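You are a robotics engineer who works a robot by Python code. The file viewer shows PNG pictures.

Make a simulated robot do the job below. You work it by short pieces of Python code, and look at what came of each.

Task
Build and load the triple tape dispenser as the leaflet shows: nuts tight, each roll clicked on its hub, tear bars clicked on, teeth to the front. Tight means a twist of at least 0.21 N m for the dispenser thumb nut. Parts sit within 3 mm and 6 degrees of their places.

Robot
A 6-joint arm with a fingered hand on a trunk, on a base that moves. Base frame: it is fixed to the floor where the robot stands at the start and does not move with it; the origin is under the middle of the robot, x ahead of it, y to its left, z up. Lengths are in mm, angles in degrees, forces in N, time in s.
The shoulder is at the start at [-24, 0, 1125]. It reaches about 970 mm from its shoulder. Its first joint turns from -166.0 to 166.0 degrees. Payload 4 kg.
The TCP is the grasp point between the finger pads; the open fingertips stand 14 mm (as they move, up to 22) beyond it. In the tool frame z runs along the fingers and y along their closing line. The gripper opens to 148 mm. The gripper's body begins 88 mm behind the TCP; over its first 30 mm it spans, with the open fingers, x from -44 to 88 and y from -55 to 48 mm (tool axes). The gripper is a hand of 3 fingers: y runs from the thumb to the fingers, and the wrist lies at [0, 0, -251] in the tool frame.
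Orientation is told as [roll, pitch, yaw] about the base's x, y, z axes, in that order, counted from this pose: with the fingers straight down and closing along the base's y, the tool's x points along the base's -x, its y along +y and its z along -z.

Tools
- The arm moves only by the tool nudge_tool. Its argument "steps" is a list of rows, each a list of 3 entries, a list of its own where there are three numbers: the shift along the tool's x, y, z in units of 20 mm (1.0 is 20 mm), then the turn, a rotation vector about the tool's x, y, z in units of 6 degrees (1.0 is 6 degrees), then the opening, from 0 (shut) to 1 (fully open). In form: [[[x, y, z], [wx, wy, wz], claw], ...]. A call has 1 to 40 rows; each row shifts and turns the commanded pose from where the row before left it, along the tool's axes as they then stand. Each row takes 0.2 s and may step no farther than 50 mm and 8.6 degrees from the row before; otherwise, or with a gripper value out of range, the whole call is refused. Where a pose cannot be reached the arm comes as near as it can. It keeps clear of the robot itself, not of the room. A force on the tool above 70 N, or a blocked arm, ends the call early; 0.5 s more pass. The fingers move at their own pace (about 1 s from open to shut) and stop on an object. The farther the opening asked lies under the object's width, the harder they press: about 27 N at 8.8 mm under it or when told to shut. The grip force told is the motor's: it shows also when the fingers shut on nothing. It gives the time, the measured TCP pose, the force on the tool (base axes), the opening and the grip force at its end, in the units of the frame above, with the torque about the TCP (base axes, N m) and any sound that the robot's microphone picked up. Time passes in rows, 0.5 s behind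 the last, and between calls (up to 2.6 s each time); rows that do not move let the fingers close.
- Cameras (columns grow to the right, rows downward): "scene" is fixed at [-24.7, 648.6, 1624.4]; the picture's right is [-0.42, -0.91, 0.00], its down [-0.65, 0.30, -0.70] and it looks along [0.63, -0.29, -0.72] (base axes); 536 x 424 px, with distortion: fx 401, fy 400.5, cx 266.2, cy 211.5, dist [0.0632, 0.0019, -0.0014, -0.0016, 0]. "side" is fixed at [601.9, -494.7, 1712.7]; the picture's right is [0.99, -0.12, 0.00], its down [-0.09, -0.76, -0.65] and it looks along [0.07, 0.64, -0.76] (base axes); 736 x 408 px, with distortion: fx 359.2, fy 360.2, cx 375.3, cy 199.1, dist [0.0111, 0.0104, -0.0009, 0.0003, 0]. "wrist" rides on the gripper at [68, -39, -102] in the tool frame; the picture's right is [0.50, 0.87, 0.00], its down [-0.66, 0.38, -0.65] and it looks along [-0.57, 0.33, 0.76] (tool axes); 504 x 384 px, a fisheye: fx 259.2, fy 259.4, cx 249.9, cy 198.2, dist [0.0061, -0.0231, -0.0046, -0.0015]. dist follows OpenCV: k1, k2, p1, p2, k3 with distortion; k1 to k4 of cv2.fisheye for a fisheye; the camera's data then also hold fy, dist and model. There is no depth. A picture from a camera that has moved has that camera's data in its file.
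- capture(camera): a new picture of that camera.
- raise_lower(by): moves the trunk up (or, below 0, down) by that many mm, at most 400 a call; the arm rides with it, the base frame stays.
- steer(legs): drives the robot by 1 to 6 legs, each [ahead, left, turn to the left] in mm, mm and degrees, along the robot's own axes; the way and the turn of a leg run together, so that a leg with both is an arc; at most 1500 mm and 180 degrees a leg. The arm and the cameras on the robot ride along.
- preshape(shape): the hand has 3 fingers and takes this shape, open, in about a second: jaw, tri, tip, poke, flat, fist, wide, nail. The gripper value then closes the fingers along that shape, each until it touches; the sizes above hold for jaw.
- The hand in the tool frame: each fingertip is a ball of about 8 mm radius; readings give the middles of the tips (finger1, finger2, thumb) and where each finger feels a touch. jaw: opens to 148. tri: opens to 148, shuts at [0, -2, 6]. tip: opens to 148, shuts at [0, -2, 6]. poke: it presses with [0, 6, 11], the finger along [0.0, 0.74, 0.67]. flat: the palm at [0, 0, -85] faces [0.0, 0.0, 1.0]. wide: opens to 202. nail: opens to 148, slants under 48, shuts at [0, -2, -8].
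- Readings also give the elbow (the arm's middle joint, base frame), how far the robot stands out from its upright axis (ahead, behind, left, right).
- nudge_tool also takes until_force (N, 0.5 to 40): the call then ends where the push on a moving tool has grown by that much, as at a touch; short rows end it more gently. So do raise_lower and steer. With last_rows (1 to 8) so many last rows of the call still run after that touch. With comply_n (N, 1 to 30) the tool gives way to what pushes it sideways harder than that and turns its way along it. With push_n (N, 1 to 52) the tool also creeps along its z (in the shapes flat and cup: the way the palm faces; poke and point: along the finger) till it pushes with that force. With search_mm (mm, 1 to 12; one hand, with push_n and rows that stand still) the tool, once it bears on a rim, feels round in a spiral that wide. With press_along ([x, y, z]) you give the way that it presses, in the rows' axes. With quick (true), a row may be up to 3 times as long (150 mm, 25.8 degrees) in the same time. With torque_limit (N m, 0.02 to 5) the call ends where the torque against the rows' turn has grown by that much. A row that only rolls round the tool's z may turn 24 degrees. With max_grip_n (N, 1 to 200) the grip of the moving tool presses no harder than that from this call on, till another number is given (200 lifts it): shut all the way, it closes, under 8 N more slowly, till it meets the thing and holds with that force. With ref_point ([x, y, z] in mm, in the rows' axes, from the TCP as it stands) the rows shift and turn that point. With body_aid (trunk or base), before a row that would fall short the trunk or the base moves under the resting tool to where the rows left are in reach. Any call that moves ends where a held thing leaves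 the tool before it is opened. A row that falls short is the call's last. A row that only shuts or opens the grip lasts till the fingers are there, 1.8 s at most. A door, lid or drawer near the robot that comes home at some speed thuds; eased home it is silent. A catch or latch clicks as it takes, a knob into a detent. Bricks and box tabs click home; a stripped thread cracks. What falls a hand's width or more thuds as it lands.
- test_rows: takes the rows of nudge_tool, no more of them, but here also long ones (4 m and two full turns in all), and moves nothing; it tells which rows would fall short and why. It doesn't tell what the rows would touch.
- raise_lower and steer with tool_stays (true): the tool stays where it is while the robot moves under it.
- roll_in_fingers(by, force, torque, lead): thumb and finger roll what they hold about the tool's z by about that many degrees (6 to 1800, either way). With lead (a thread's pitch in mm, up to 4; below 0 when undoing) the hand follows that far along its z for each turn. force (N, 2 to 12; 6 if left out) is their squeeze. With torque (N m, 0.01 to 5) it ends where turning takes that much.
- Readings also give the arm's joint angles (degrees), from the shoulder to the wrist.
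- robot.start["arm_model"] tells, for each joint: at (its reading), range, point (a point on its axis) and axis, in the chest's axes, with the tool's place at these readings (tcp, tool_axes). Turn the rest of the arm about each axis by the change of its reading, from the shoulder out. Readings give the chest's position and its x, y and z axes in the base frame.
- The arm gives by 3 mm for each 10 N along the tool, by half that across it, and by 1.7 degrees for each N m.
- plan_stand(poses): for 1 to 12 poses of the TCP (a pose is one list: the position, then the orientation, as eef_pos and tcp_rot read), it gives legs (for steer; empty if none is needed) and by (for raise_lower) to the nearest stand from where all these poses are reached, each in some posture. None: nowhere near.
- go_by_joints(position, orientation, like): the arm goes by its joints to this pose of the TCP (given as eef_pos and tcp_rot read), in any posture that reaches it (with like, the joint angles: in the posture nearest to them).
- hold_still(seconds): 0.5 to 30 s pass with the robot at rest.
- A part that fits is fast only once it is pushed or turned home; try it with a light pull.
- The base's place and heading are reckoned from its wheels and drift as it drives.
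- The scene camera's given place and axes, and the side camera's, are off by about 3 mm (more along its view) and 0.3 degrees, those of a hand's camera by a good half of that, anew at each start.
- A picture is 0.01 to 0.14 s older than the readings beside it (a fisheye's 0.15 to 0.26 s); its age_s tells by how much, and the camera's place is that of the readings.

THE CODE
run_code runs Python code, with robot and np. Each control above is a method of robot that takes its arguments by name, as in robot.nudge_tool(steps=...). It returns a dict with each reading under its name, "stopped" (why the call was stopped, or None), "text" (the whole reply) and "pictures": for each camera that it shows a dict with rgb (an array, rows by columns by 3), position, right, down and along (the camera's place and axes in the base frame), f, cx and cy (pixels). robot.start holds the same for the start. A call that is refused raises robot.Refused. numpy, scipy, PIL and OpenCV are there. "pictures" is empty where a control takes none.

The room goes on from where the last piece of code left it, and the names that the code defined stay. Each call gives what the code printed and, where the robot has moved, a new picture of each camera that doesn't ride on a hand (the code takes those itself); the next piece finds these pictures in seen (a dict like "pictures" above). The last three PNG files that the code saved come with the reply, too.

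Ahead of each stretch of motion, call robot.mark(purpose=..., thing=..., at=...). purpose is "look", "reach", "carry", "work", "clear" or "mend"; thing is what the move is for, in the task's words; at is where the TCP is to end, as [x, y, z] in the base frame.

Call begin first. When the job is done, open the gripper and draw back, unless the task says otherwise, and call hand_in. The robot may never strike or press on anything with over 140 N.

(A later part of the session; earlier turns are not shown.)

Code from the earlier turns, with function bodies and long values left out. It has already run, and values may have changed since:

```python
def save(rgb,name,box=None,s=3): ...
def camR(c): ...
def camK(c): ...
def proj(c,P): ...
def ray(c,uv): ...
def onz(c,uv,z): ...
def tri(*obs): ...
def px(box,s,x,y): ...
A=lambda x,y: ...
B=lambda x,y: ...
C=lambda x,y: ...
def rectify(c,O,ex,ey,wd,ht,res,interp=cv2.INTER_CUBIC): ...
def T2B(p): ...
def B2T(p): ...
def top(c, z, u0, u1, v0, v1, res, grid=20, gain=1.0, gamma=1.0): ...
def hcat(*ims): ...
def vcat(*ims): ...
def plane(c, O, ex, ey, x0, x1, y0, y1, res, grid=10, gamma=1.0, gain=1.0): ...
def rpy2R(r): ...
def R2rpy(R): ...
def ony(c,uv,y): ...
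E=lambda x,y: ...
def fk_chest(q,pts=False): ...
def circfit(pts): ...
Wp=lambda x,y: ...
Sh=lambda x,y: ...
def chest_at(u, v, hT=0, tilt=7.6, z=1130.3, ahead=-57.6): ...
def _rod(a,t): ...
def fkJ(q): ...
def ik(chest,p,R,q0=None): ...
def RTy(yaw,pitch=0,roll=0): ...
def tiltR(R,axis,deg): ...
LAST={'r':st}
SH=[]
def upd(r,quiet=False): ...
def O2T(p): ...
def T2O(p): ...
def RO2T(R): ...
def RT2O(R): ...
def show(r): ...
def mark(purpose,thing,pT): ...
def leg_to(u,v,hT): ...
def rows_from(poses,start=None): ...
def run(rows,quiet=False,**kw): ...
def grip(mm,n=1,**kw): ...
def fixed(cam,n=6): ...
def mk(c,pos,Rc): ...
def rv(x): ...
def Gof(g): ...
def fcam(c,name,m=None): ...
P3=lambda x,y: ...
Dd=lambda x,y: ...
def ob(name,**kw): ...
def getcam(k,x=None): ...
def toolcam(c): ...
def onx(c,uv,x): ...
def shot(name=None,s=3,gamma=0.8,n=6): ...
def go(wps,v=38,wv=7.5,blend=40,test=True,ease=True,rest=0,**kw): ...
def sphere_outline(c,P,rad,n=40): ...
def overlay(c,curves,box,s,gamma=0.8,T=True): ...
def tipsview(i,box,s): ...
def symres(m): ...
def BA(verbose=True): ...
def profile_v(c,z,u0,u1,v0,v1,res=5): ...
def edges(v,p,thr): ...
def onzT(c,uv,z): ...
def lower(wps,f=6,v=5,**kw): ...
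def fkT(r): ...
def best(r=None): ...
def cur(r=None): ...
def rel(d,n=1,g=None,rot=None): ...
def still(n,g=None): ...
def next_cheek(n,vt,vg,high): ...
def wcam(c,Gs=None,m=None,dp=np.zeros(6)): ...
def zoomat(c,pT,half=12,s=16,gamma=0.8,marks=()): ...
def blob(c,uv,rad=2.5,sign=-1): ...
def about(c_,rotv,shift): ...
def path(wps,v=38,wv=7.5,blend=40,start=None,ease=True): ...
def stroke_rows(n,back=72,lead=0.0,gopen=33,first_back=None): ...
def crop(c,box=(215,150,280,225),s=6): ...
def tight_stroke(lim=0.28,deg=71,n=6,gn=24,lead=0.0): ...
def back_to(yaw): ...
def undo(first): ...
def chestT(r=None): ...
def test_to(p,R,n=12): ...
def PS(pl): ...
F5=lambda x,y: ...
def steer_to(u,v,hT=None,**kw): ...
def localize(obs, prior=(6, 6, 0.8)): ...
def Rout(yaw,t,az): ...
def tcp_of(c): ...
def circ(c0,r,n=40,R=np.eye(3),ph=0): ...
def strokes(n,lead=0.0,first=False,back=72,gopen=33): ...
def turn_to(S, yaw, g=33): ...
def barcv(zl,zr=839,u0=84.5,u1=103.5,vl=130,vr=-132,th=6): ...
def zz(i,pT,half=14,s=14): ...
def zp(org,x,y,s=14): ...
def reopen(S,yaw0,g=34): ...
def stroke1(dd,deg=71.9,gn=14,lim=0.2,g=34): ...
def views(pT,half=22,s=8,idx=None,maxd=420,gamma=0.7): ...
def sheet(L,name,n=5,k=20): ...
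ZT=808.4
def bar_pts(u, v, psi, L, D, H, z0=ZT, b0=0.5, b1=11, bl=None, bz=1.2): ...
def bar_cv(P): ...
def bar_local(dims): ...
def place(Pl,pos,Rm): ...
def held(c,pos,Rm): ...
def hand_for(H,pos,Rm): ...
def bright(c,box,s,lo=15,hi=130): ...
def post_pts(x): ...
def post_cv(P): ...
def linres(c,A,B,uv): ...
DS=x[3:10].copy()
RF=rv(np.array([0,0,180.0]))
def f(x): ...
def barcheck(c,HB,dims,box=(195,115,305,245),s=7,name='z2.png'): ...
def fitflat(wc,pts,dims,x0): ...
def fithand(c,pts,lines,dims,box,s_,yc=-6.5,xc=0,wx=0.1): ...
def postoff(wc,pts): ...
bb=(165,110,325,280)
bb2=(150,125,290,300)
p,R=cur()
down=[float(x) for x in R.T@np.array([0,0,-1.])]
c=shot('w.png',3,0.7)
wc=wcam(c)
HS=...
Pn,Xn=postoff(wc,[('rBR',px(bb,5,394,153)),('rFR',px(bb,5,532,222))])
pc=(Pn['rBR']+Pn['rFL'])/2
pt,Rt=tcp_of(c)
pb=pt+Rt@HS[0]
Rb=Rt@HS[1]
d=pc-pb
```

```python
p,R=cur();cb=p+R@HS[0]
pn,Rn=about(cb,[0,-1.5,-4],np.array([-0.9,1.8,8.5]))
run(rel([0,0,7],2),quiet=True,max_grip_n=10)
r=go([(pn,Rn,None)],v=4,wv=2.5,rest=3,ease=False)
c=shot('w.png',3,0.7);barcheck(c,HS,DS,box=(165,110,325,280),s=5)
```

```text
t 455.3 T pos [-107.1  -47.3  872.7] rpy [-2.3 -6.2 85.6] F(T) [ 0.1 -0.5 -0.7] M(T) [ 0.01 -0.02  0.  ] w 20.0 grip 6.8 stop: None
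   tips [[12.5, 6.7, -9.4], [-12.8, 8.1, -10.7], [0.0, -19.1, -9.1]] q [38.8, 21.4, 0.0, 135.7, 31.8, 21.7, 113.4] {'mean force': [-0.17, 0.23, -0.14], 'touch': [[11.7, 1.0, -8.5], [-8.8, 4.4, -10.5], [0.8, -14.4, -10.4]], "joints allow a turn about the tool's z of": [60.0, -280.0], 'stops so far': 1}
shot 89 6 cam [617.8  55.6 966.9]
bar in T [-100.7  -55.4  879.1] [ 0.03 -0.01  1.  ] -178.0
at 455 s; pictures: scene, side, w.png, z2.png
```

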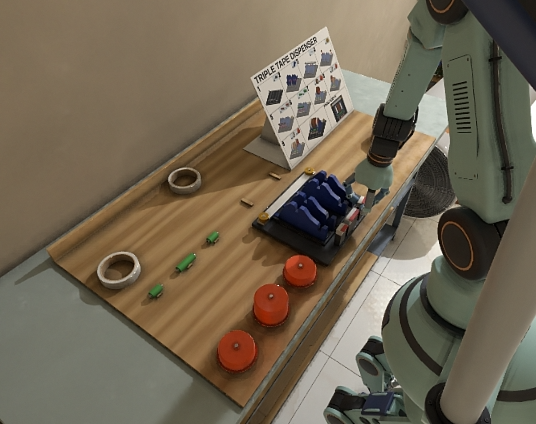

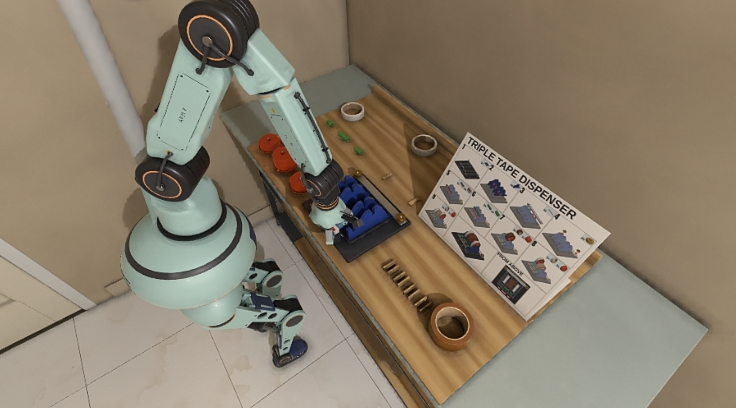

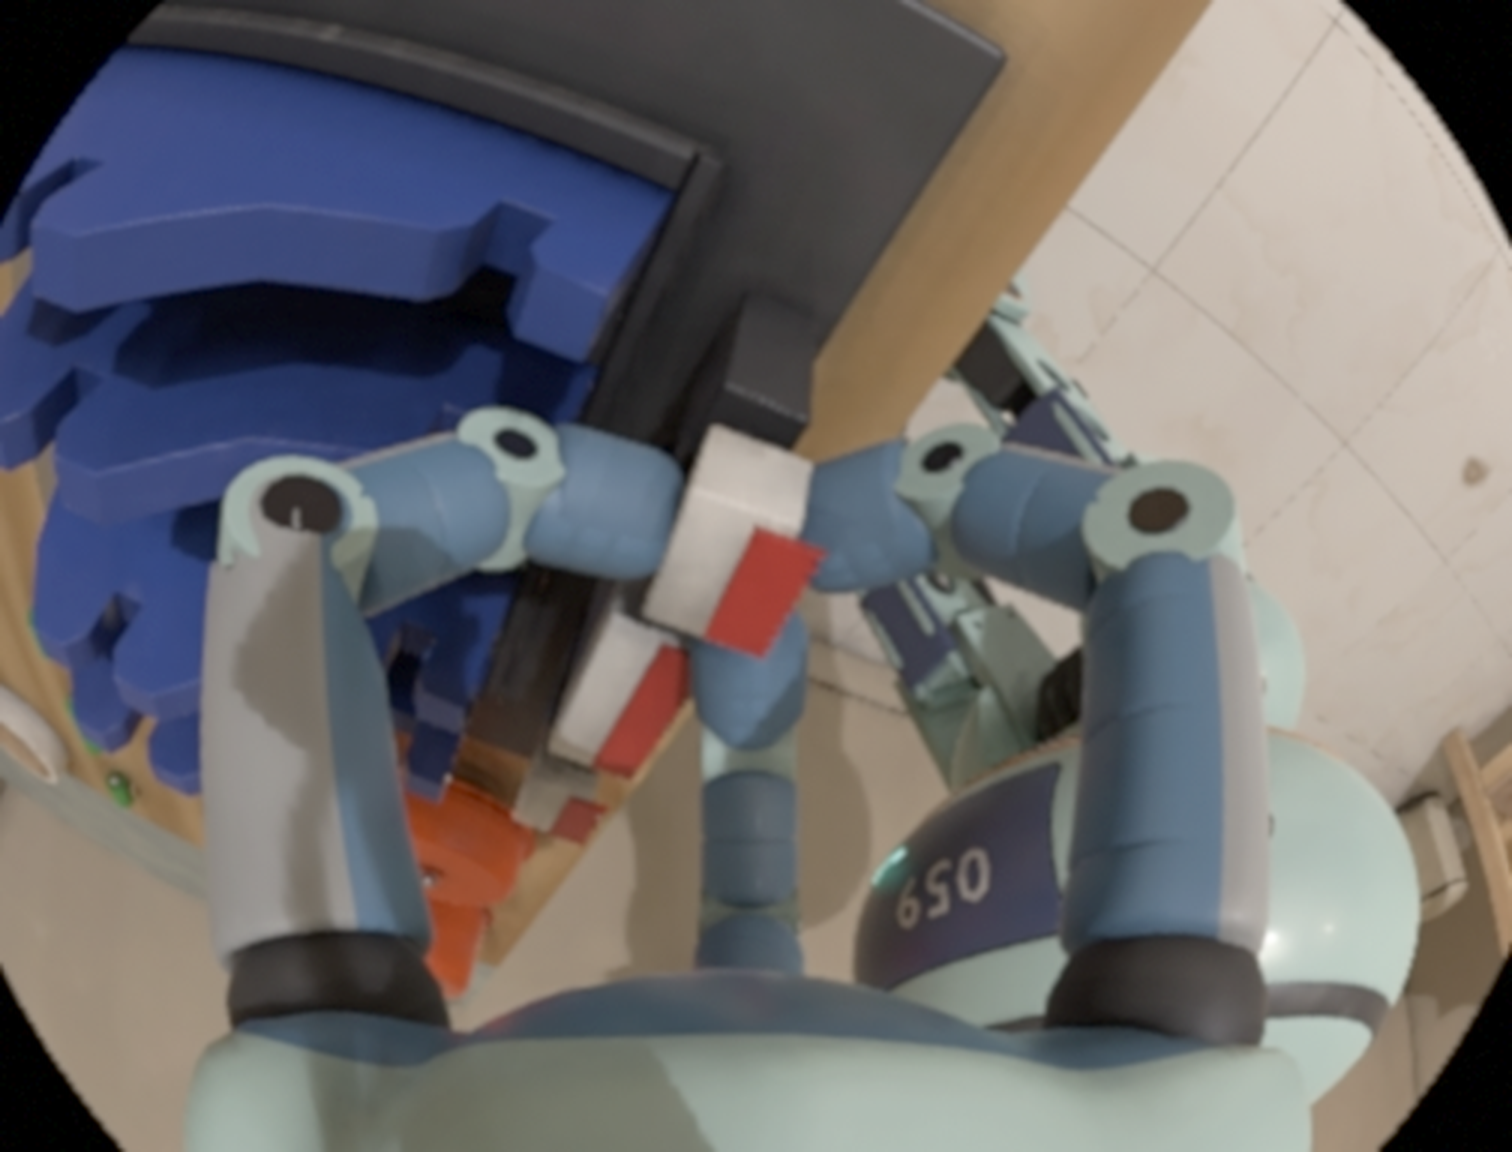

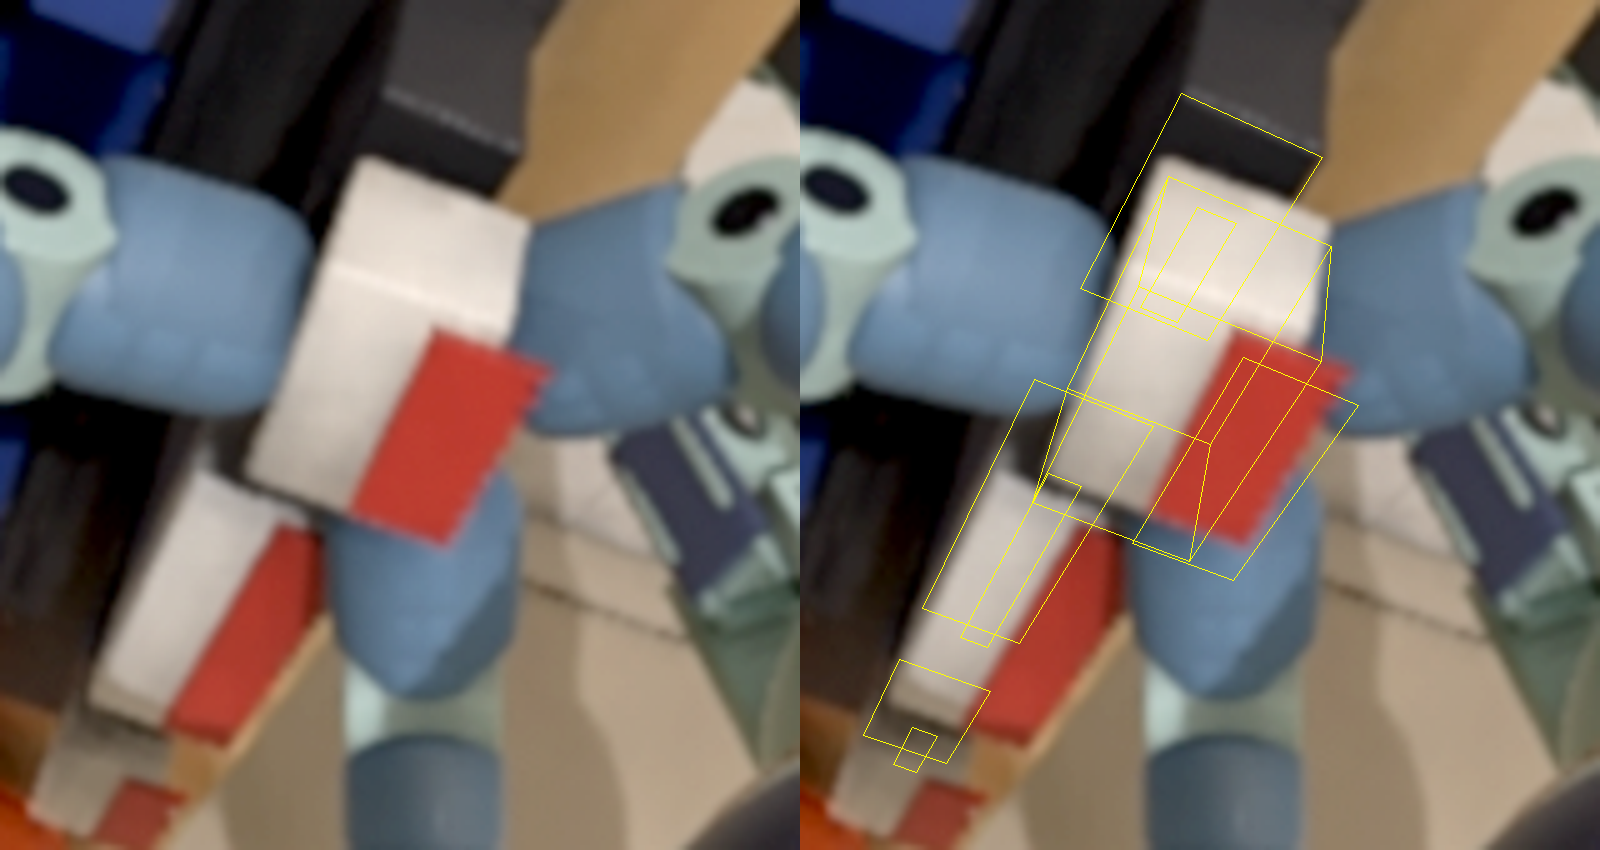

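```python
wc=wcam(c)
HS=fithand(c,[('BL0',364,154),('FL0',533,220),('BL1',330,268),('FL1',514,336),('bBL',433,325),('bFL',556,372),('bFR',444,553),('bBR',346,512),('BR1',243,471)],[],DS,bb,5,yc=-6.5,wx=0.1)
Pn,Xn=postoff(wc,[('rBR',px(bb,5,385,91)),('rFR',px(bb,5,525,154))])
pc=(Pn['rBR']+Pn['rFL'])/2;pt,Rt=tcp_of(c);pb=pt+Rt@HS[0];Rb=Rt@HS[1];d=pc-pb;print(pc,pb,d,Rb[:,2],np.degrees(np.arctan2(Rb[1,0],Rb[0,0])))
```

```text
[ 8.  -7.  -4.2 -5.9  8.1 -9.7] [ 0.7  0.1 -0.3 -0.4  0.1 -1.  -0.1 -0.7  0.5  1.2 -0.8  0.6  0.  -0.8 -0.5  0.3  0.6  0.9  0.7 -0.8]
[-0.1 -0.4  0.  -0.1] [-0.1 -0.1  0.1  0.1  0.  -0.1]
[-100.13  -53.82  862.13] [-100.83  -56.14  875.98] [  0.7    2.32 -13.86] [0.05 0.04 1.  ] -174.88210234051562
at 455 s; pictures: z3.png
```

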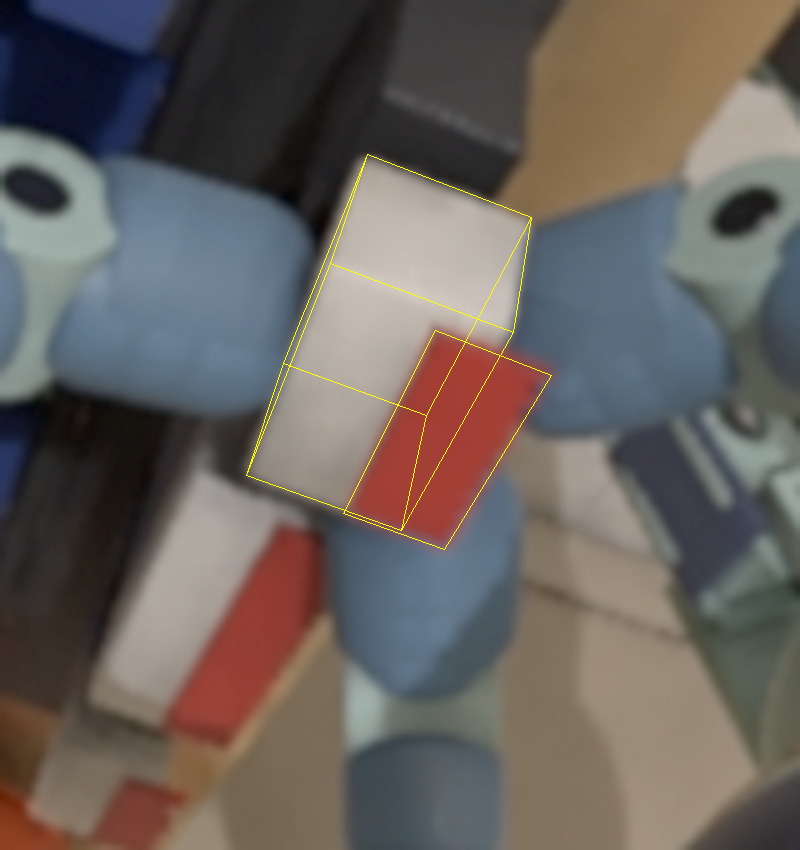

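```python
def boxdist(P,lo,hi):
    return np.linalg.norm(np.maximum(np.maximum(np.array(lo)-P,P-np.array(hi)),0),axis=-1)
def f2clear(p,R,tip,dv=0):
    d=np.array([-0.866*21,0.5*21,-7.5]);Q=p+(R@(np.array(tip)[None]+np.linspace(0,1,22)[:,None]*d).T).T
    return min(boxdist(Q,[-112.3,-24.7,877.4],[-102,23.7,878.9]).min(),boxdist(Q,[-108.3,-25.9,819],[-93.3,25,877.4]).min())
for i in (83,84,85,86,87,88): print(i,round(f2clear(*tcp_of(SH[i]),SH[i]['r']['fingertips'][1]),1))
H2=(np.array([6.8,-6.4,-2.4]),HS[1])
for dy in (0,3,5):
    print(dy,[round(f2clear(*hand_for(H2,[-100.4,-54.2,z],rv(np.array([0,0,180.+dy]))),[-12.8,8.1,-10.]),1) for z in (872,870,868,866,864,862.3)],R2rpy(hand_for(H2,[0,0,0],rv(np.array([0,0,180.+dy])))[1]))
```

```text
83 8.7
84 8.4
85 8.7
86 6.9
87 7.5
88 8.1
0 [np.float64(6.4), np.float64(5.0), np.float64(4.0), np.float64(3.7), np.float64(3.7), np.float64(4.3)] [-5.27 -8.51 80.72]
3 [np.float64(7.5), np.float64(6.3), np.float64(5.6), np.float64(5.3), np.float64(5.4), np.float64(5.8)] [-5.27 -8.51 83.72]
5 [np.float64(8.2), np.float64(7.2), np.float64(6.6), np.float64(6.4), np.float64(6.5), np.float64(6.8)] [-5.27 -8.51 85.72]
at 455 s; pictures: none, as the robot has not moved
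```

```python
ph,Rh=hand_for(H2,[-100,-172,ZT],RF);print(ph,R2rpy(Rh))
tips=np.array(LAST['r']['fingertips']);print('finger bottoms over table',(ph+(Rh@tips.T).T)[:,2]-8.3-ZT)
p,R=cur()
mark('mend','short tear bar: set down to grip anew',ph)
r=go([(p+[-2,-12,8],R,None),([ph[0],ph[1]+25,872],Rh,None),(ph+[0,0,30],Rh,None),(ph+[0,0,12],Rh,None)],v=26,blend=18,rest=1)
r=lower([(ph+[0,0,-1],Rh,None)],f=2,v=3.5)
c=shot('w.png',3,0.7);wc=wcam(c)
```

```text
[-104.92 -163.94  806.46] [-5.27 -8.51 80.72]
finger bottoms over table [-3.44  1.46  0.46]
t 457.3 T pos [-104.4 -163.9  818.1] rpy [-5.3 -8.3 80.8] F(T) [0.  0.1 0. ] M(T) [0.   0.01 0.03] w 19.6 grip 7.4 stop: None
   tips [[12.5, 8.1, -9.4], [-14.3, 5.1, -10.2], [-0.1, -17.6, -9.7]] q [51.7, 37.1, 0.0, 119.3, 37.7, 25.9, 100.5] {'touch': [[10.6, 2.2, -7.9], [-8.1, 2.4, -10.6], [2.8, -12.7, -8.2]], "joints allow a turn about the tool's z of": [70.0, -270.0], 'stops so far': 1}
t 458.4 T pos [-105.2 -164.8  813.7] rpy [-5.3 -8.3 80.7] F(T) [-0.2 -0.2  0.8] M(T) [ 0.02 -0.04  0.02] w 19.4 grip 8.1 stop: stopped in row 3: the force on the tool changed by as much as was asked; the commanded pose now lies on the row's line, as far along as the tool got
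   tips [[13.9, 7.1, -9.3], [-11.9, 5.6, -11.2], [-0.1, -17.6, -9.7]] q [51.8, 37.7, 0.0, 119.2, 38.4, 25.5, 99.8] {'touch': [[10.9, 1.8, -9.3], [-15.7, 7.4, -7.9], [3.3, -12.4, -7.7]], "joints allow a turn about the tool's z of": [70.0, -270.0], 'stops so far': 1, 'stopped in row 3': "the force on the tool changed by as much as was asked; the commanded pose now lies on the row's line, as far along as the tool got"}
shot 90 6 cam [667.8 -56.  908.3]
at 458 s; pictures: scene, side, w.png
```

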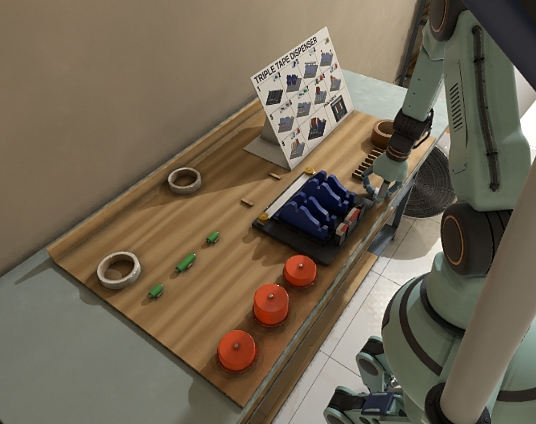

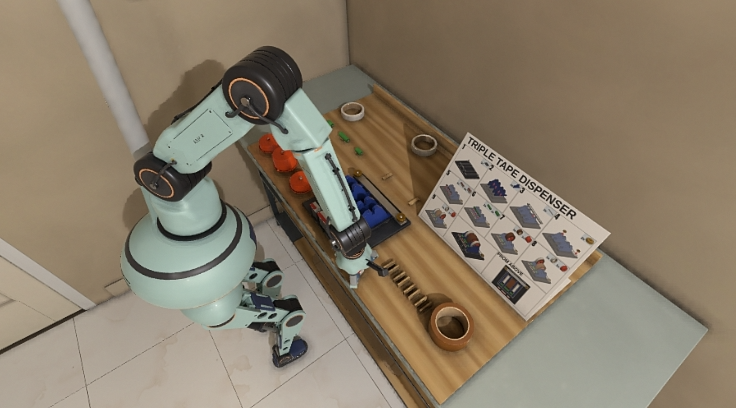

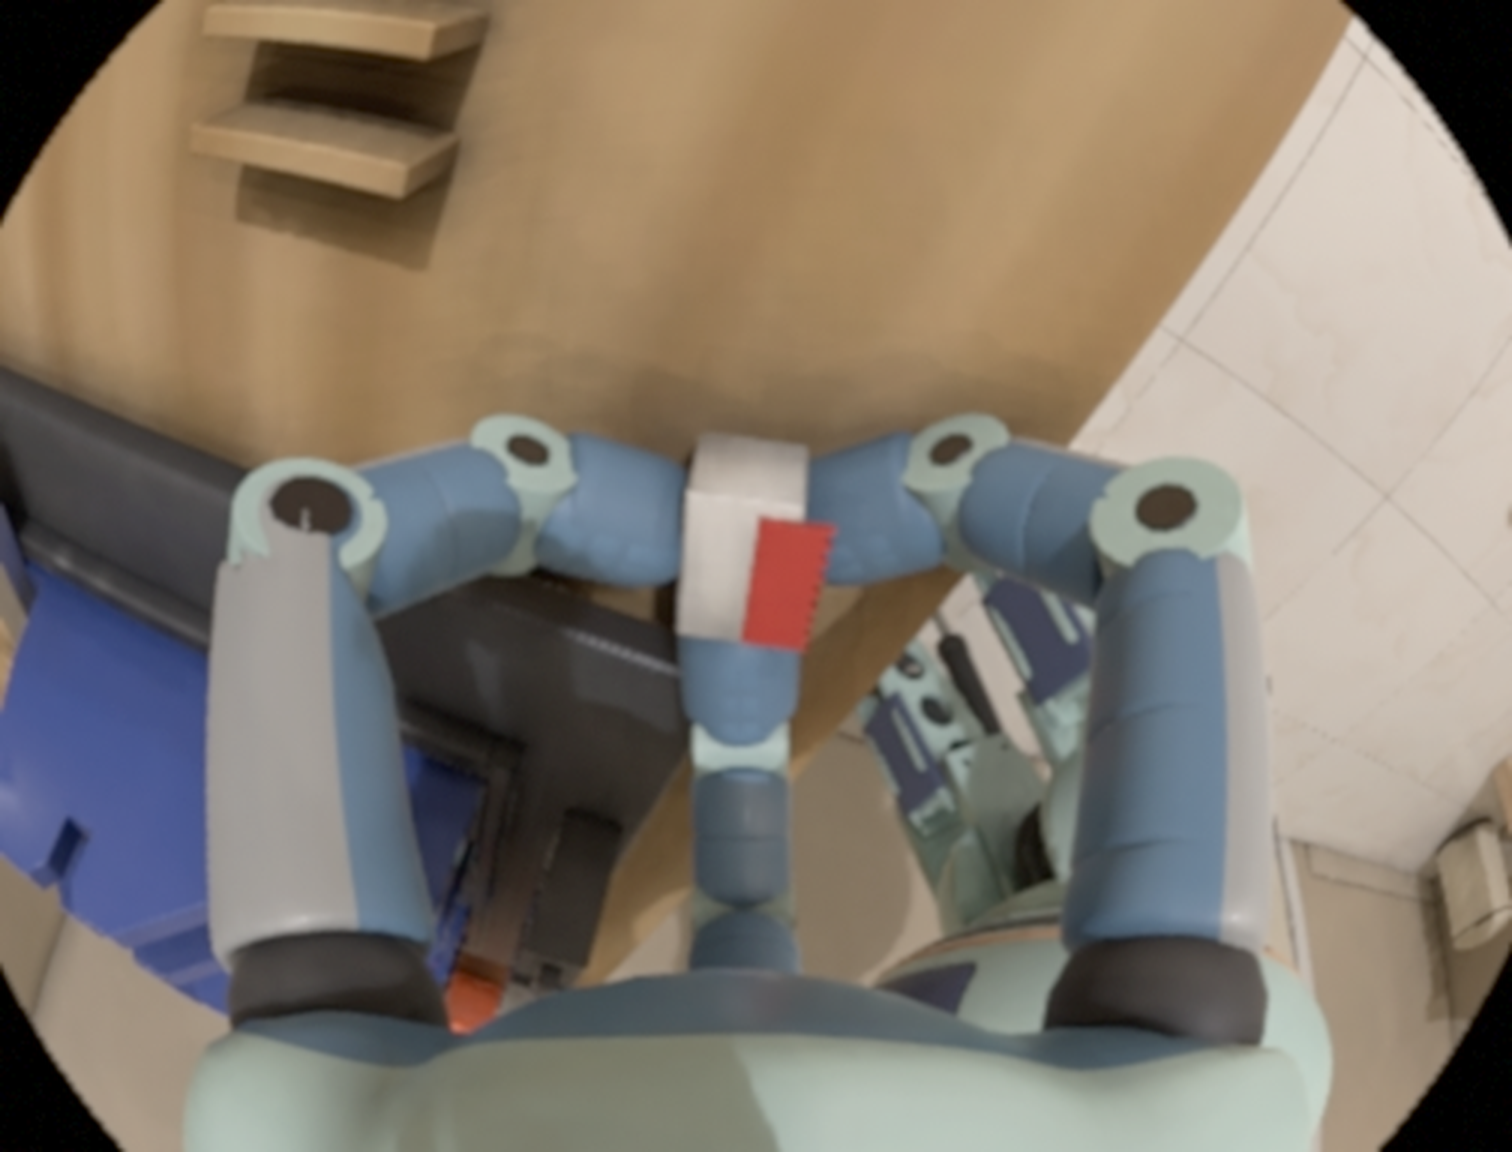

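```python
p,R=cur()
r=go([(p+[0,-16,1],R,None)],v=8,ease=False)
r=lower([(p+[0,-16,-7],R,None)],f=2,v=3)
c=shot('w.png',3,0.7);wc=wcam(c)
bz=(205,130,300,230);overlay(wc,[],bz,9,0.8).save('z2.png')
```

```text
t 459.4 T pos [-106.2 -179.7  815.2] rpy [-5.2 -8.2 80.9] F(T) [-0.6 -0.  -0.5] M(T) [-0.01 -0.    0.  ] w 19.2 grip 7.0 stop: None
   tips [[13.9, 7.1, -9.3], [-12.4, 6.4, -9.9], [-0.1, -17.6, -9.7]] q [53.0, 38.5, 0.0, 116.8, 36.0, 27.1, 101.1] {'touch': [[11.3, 2.1, -8.9], [-5.3, 5.1, -11.1], [2.8, -11.8, -8.3]], "joints allow a turn about the tool's z of": [70.0, -270.0], 'stops so far': 1}
t 460.5 T pos [-104.2 -181.4  810.1] rpy [-5.6 -8.6 80.9] F(T) [ 0.3 -1.   0.6] M(T) [-0.05  0.02 -0.01] w 19.3 grip 8.8 stop: stopped in row 3: the force on the tool changed by as much as was asked; the commanded pose now lies on the row's line, as far along as the tool got
   tips [[12.2, 7.8, -9.9], [-12.4, 6.4, -9.9], [-0.1, -17.6, -9.7]] q [53.1, 39.4, 0.0, 116.3, 37.3, 26.9, 99.7] {'touch': [[9.0, 2.5, -7.6], [-5.8, 6.1, -9.2], [1.9, -12.0, -10.2]], "joints allow a turn about the tool's z of": [70.0, -270.0], 'stops so far': 1, 'stopped in row 3': "the force on the tool changed by as much as was asked; the commanded pose now lies on the row's line, as far along as the tool got"}
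shot 91 6 cam [678.4 -69.3 903.7]
at 461 s; pictures: scene, side, w.png, z2.png
```

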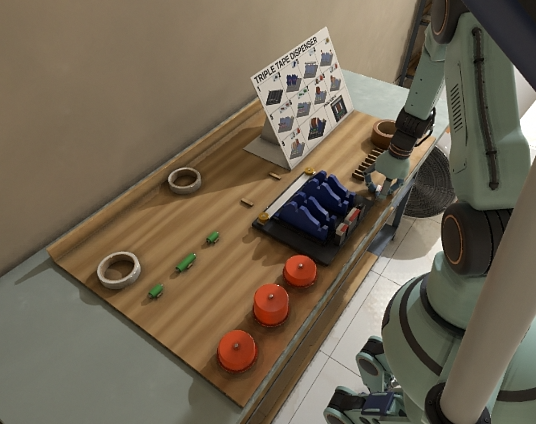

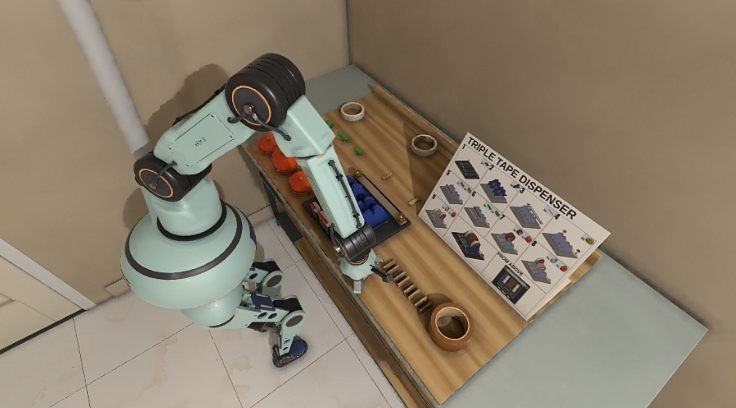

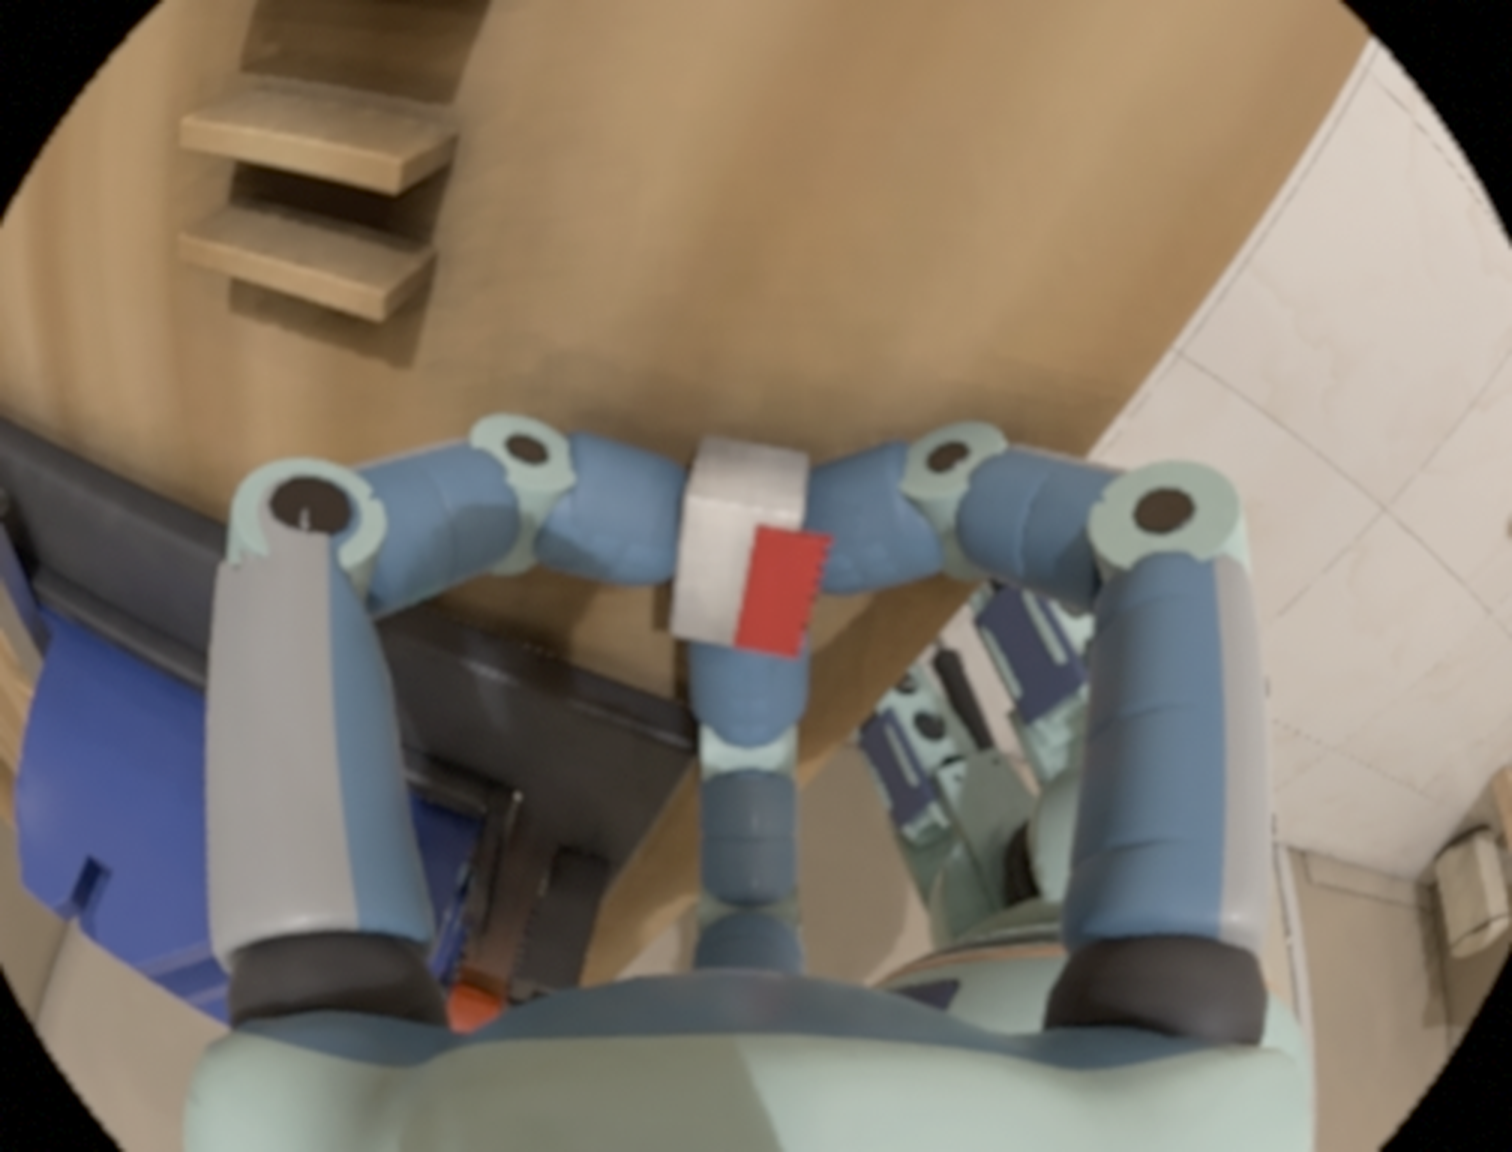

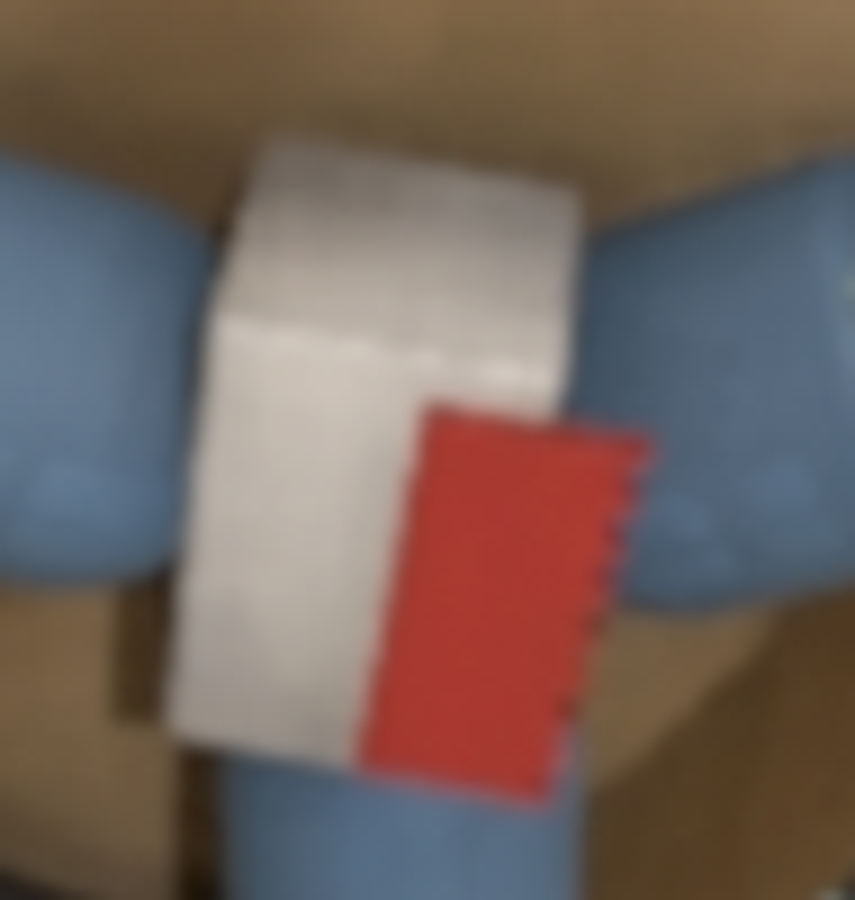

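```python
p,R=cur()
run(rel([0,0,0.8],1,g=32)+still(2,32),quiet=True)
r=go([(p+[0,-2,20],R,40),([-104,-193,833],RTy(-250),None)],v=10,wv=8,blend=6,rest=3)
c=shot('w.png',3,0.7);wc=wcam(c)
```

```text
t 464.1 T pos [-103.4 -191.9  832.7] rpy [  0.2  -0.2 109.6] F(T) [-0.7 -0.6  0.9] M(T) [-0.01 -0.   -0.01] w 39.6 grip 0.0 stop: None
   tips [[23.9, 13.8, -7.0], [-23.3, 14.2, -7.8], [-0.1, -27.9, -9.2]] q [48.5, 35.3, 0.0, 116.6, 13.9, 23.9, 97.1] {'mean force': [0.11, -0.07, 0.18], "joints allow a turn about the tool's z of": [70.0, -270.0], 'stops so far': 1}
shot 92 6 cam [705.1 -26.4 934.3]
at 464 s; pictures: scene, side, w.png
```

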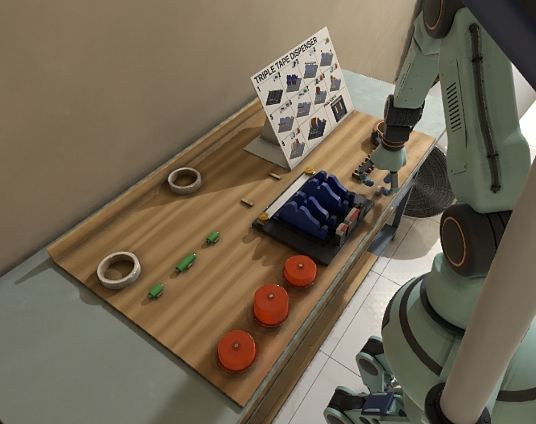

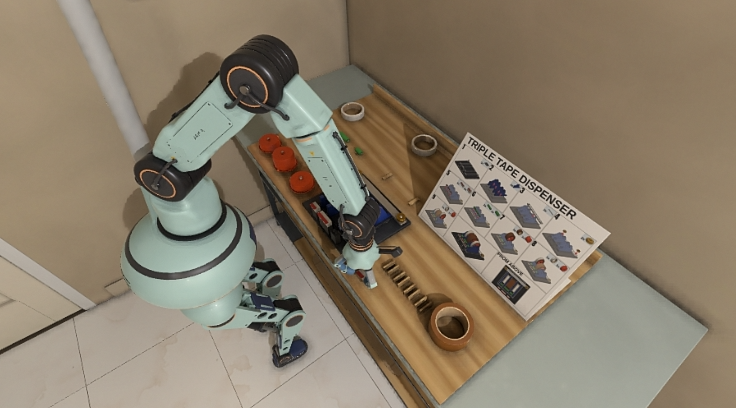

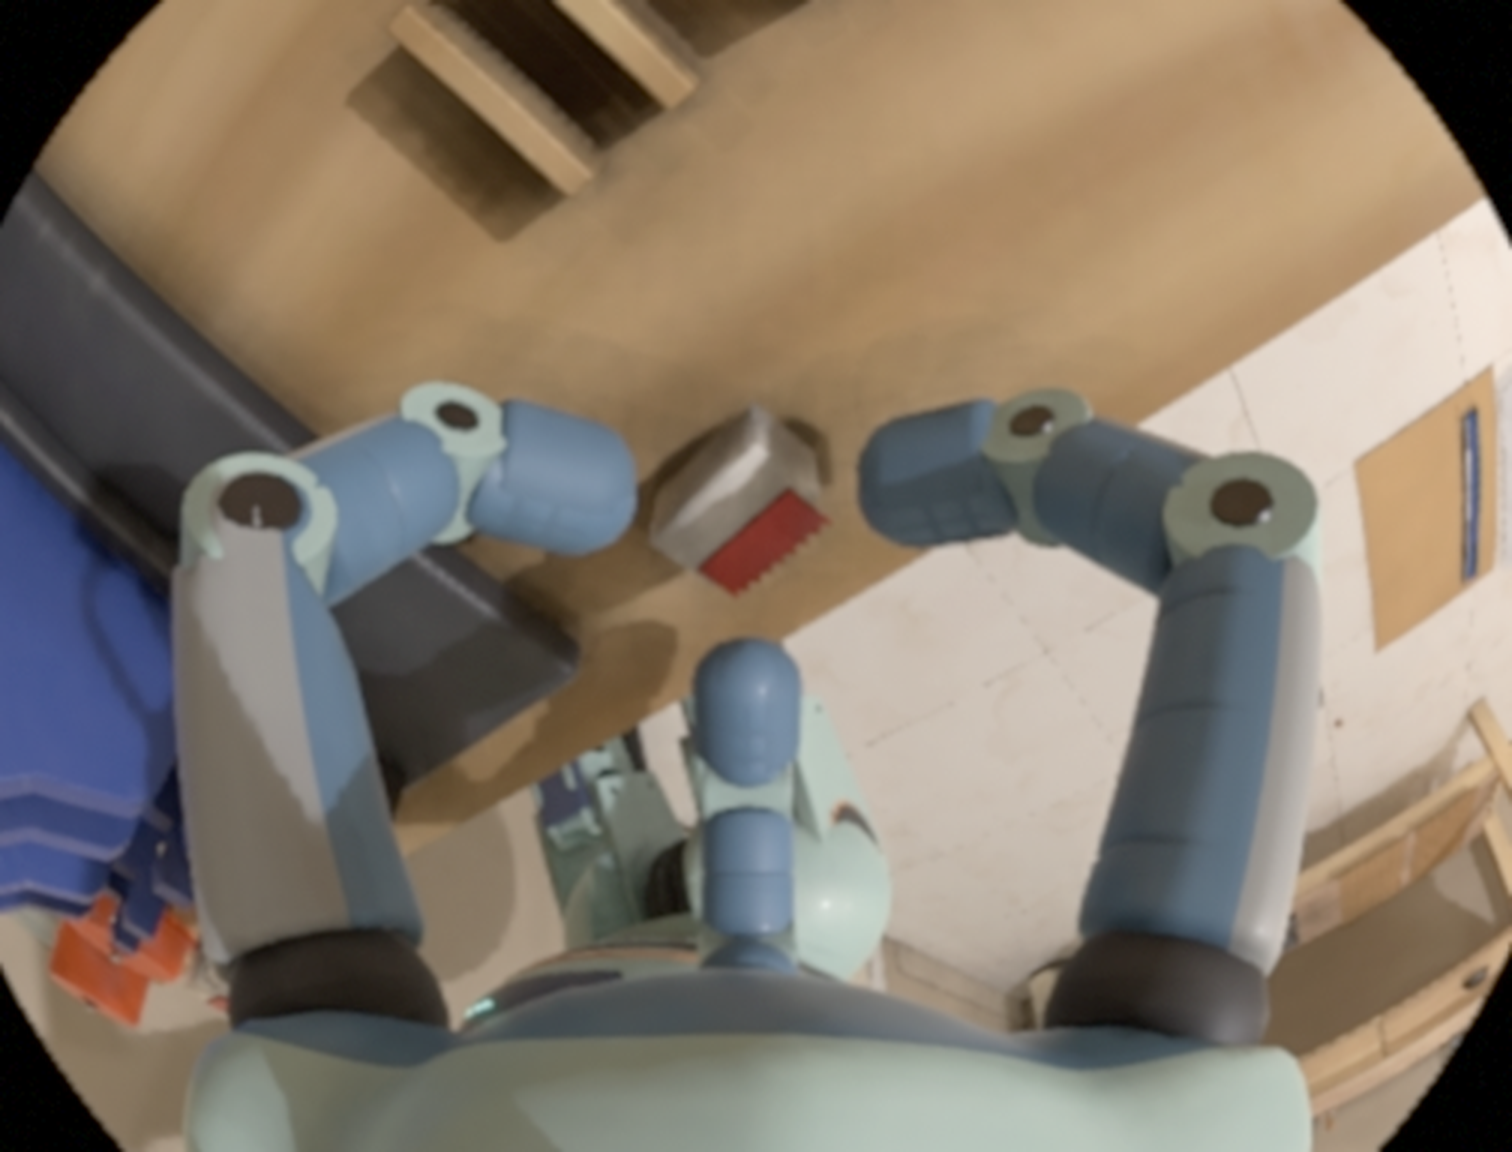

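```python
xs,Ps_=fitflat(wc,[('BL0',755,405),('FL0',815,451),('FL1',823,493),('bBL',791,487),('bFL',831,521),('bFR',735,597),('bBR',700,568),('BR1',650,537)],DS,[-100,-190,190])
Rg=RTy(xs[2]-90+4);tg=np.r_[xs[:2],0]-Rg@np.array([-1.5,-7,0]);tg[2]=809.8;print(tg,R2rpy(Rg))
mark('mend','short tear bar: grip anew',tg)
r=go([(tg+[0,0,19],Rg,None),(tg+[0,0,6],Rg,None)],v=8,wv=6,blend=3,rest=1)
r=lower([(tg,Rg,None)],f=2.5,v=4)
r=run(still(3,g=0),max_grip_n=6)
c=shot('w.png',3,0.7);wc=wcam(c)
bz=(190,140,290,240);overlay(wc,[],bz,9,0.8).save('z2.png')
```

```text
[-102.9 -189.3  185.9] [ 0.5 -0.8 -0.3  0.3 -1.   1.3  0.2  0.  -0.1 -0.5  0.4 -0.6 -0.9 -0.2  1.3  0.6]
[-109.54 -191.98  809.8 ] [ 0.    0.   99.87]
t 465.5 T pos [-110.6 -193.   815.1] rpy [  0.    0.1 100.1] F(T) [0.8 0.6 0.1] M(T) [-0.01 -0.02  0.  ] w 39.6 grip 0.0 stop: None
   tips [[23.9, 13.8, -7.0], [-23.3, 14.2, -7.8], [-0.1, -27.9, -9.2]] q [49.1, 37.4, 0.0, 117.3, 15.9, 20.9, 103.9] {"joints allow a turn about the tool's z of": [70.0, -270.0], 'stops so far': 1}
t 466.2 T pos [-109.7 -191.   809.9] rpy [  0.1   0.1 100.1] F(T) [-0.1  0.2 -0.1] M(T) [-0.02  0.    0.01] w 39.6 grip 0.1 stop: None
   tips [[23.9, 13.8, -7.0], [-23.3, 14.2, -7.8], [-0.1, -27.9, -9.2]] q [48.8, 38.1, 0.0, 117.2, 16.2, 20.4, 103.9] {"joints allow a turn about the tool's z of": [70.0, -270.0], 'stops so far': 1}
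t 467.8 T pos [-109.4 -191.2  810.4] rpy [  0.    0.1 100.1] F(T) [ 0.1 -0.2 -0.1] M(T) [ 0.01 -0.03  0.02] w 18.8 grip 6.0 stop: None
   tips [[12.0, 8.7, -8.7], [-11.9, 7.8, -9.1], [0.0, -20.2, -7.8]] q [48.8, 38.0, 0.0, 117.2, 16.3, 20.4, 103.8] {'mean force': [-0.07, -0.23, 0.2], 'touch': [[7.6, 3.9, -8.9], [-9.5, 0.3, -4.5], [-0.7, -14.9, -7.6]], "joints allow a turn about the tool's z of": [70.0, -270.0], 'stops so far': 1}
shot 93 6 cam [696.2 -41.7 911.9]
at 468 s; pictures: scene, side, w.png, z2.png
```

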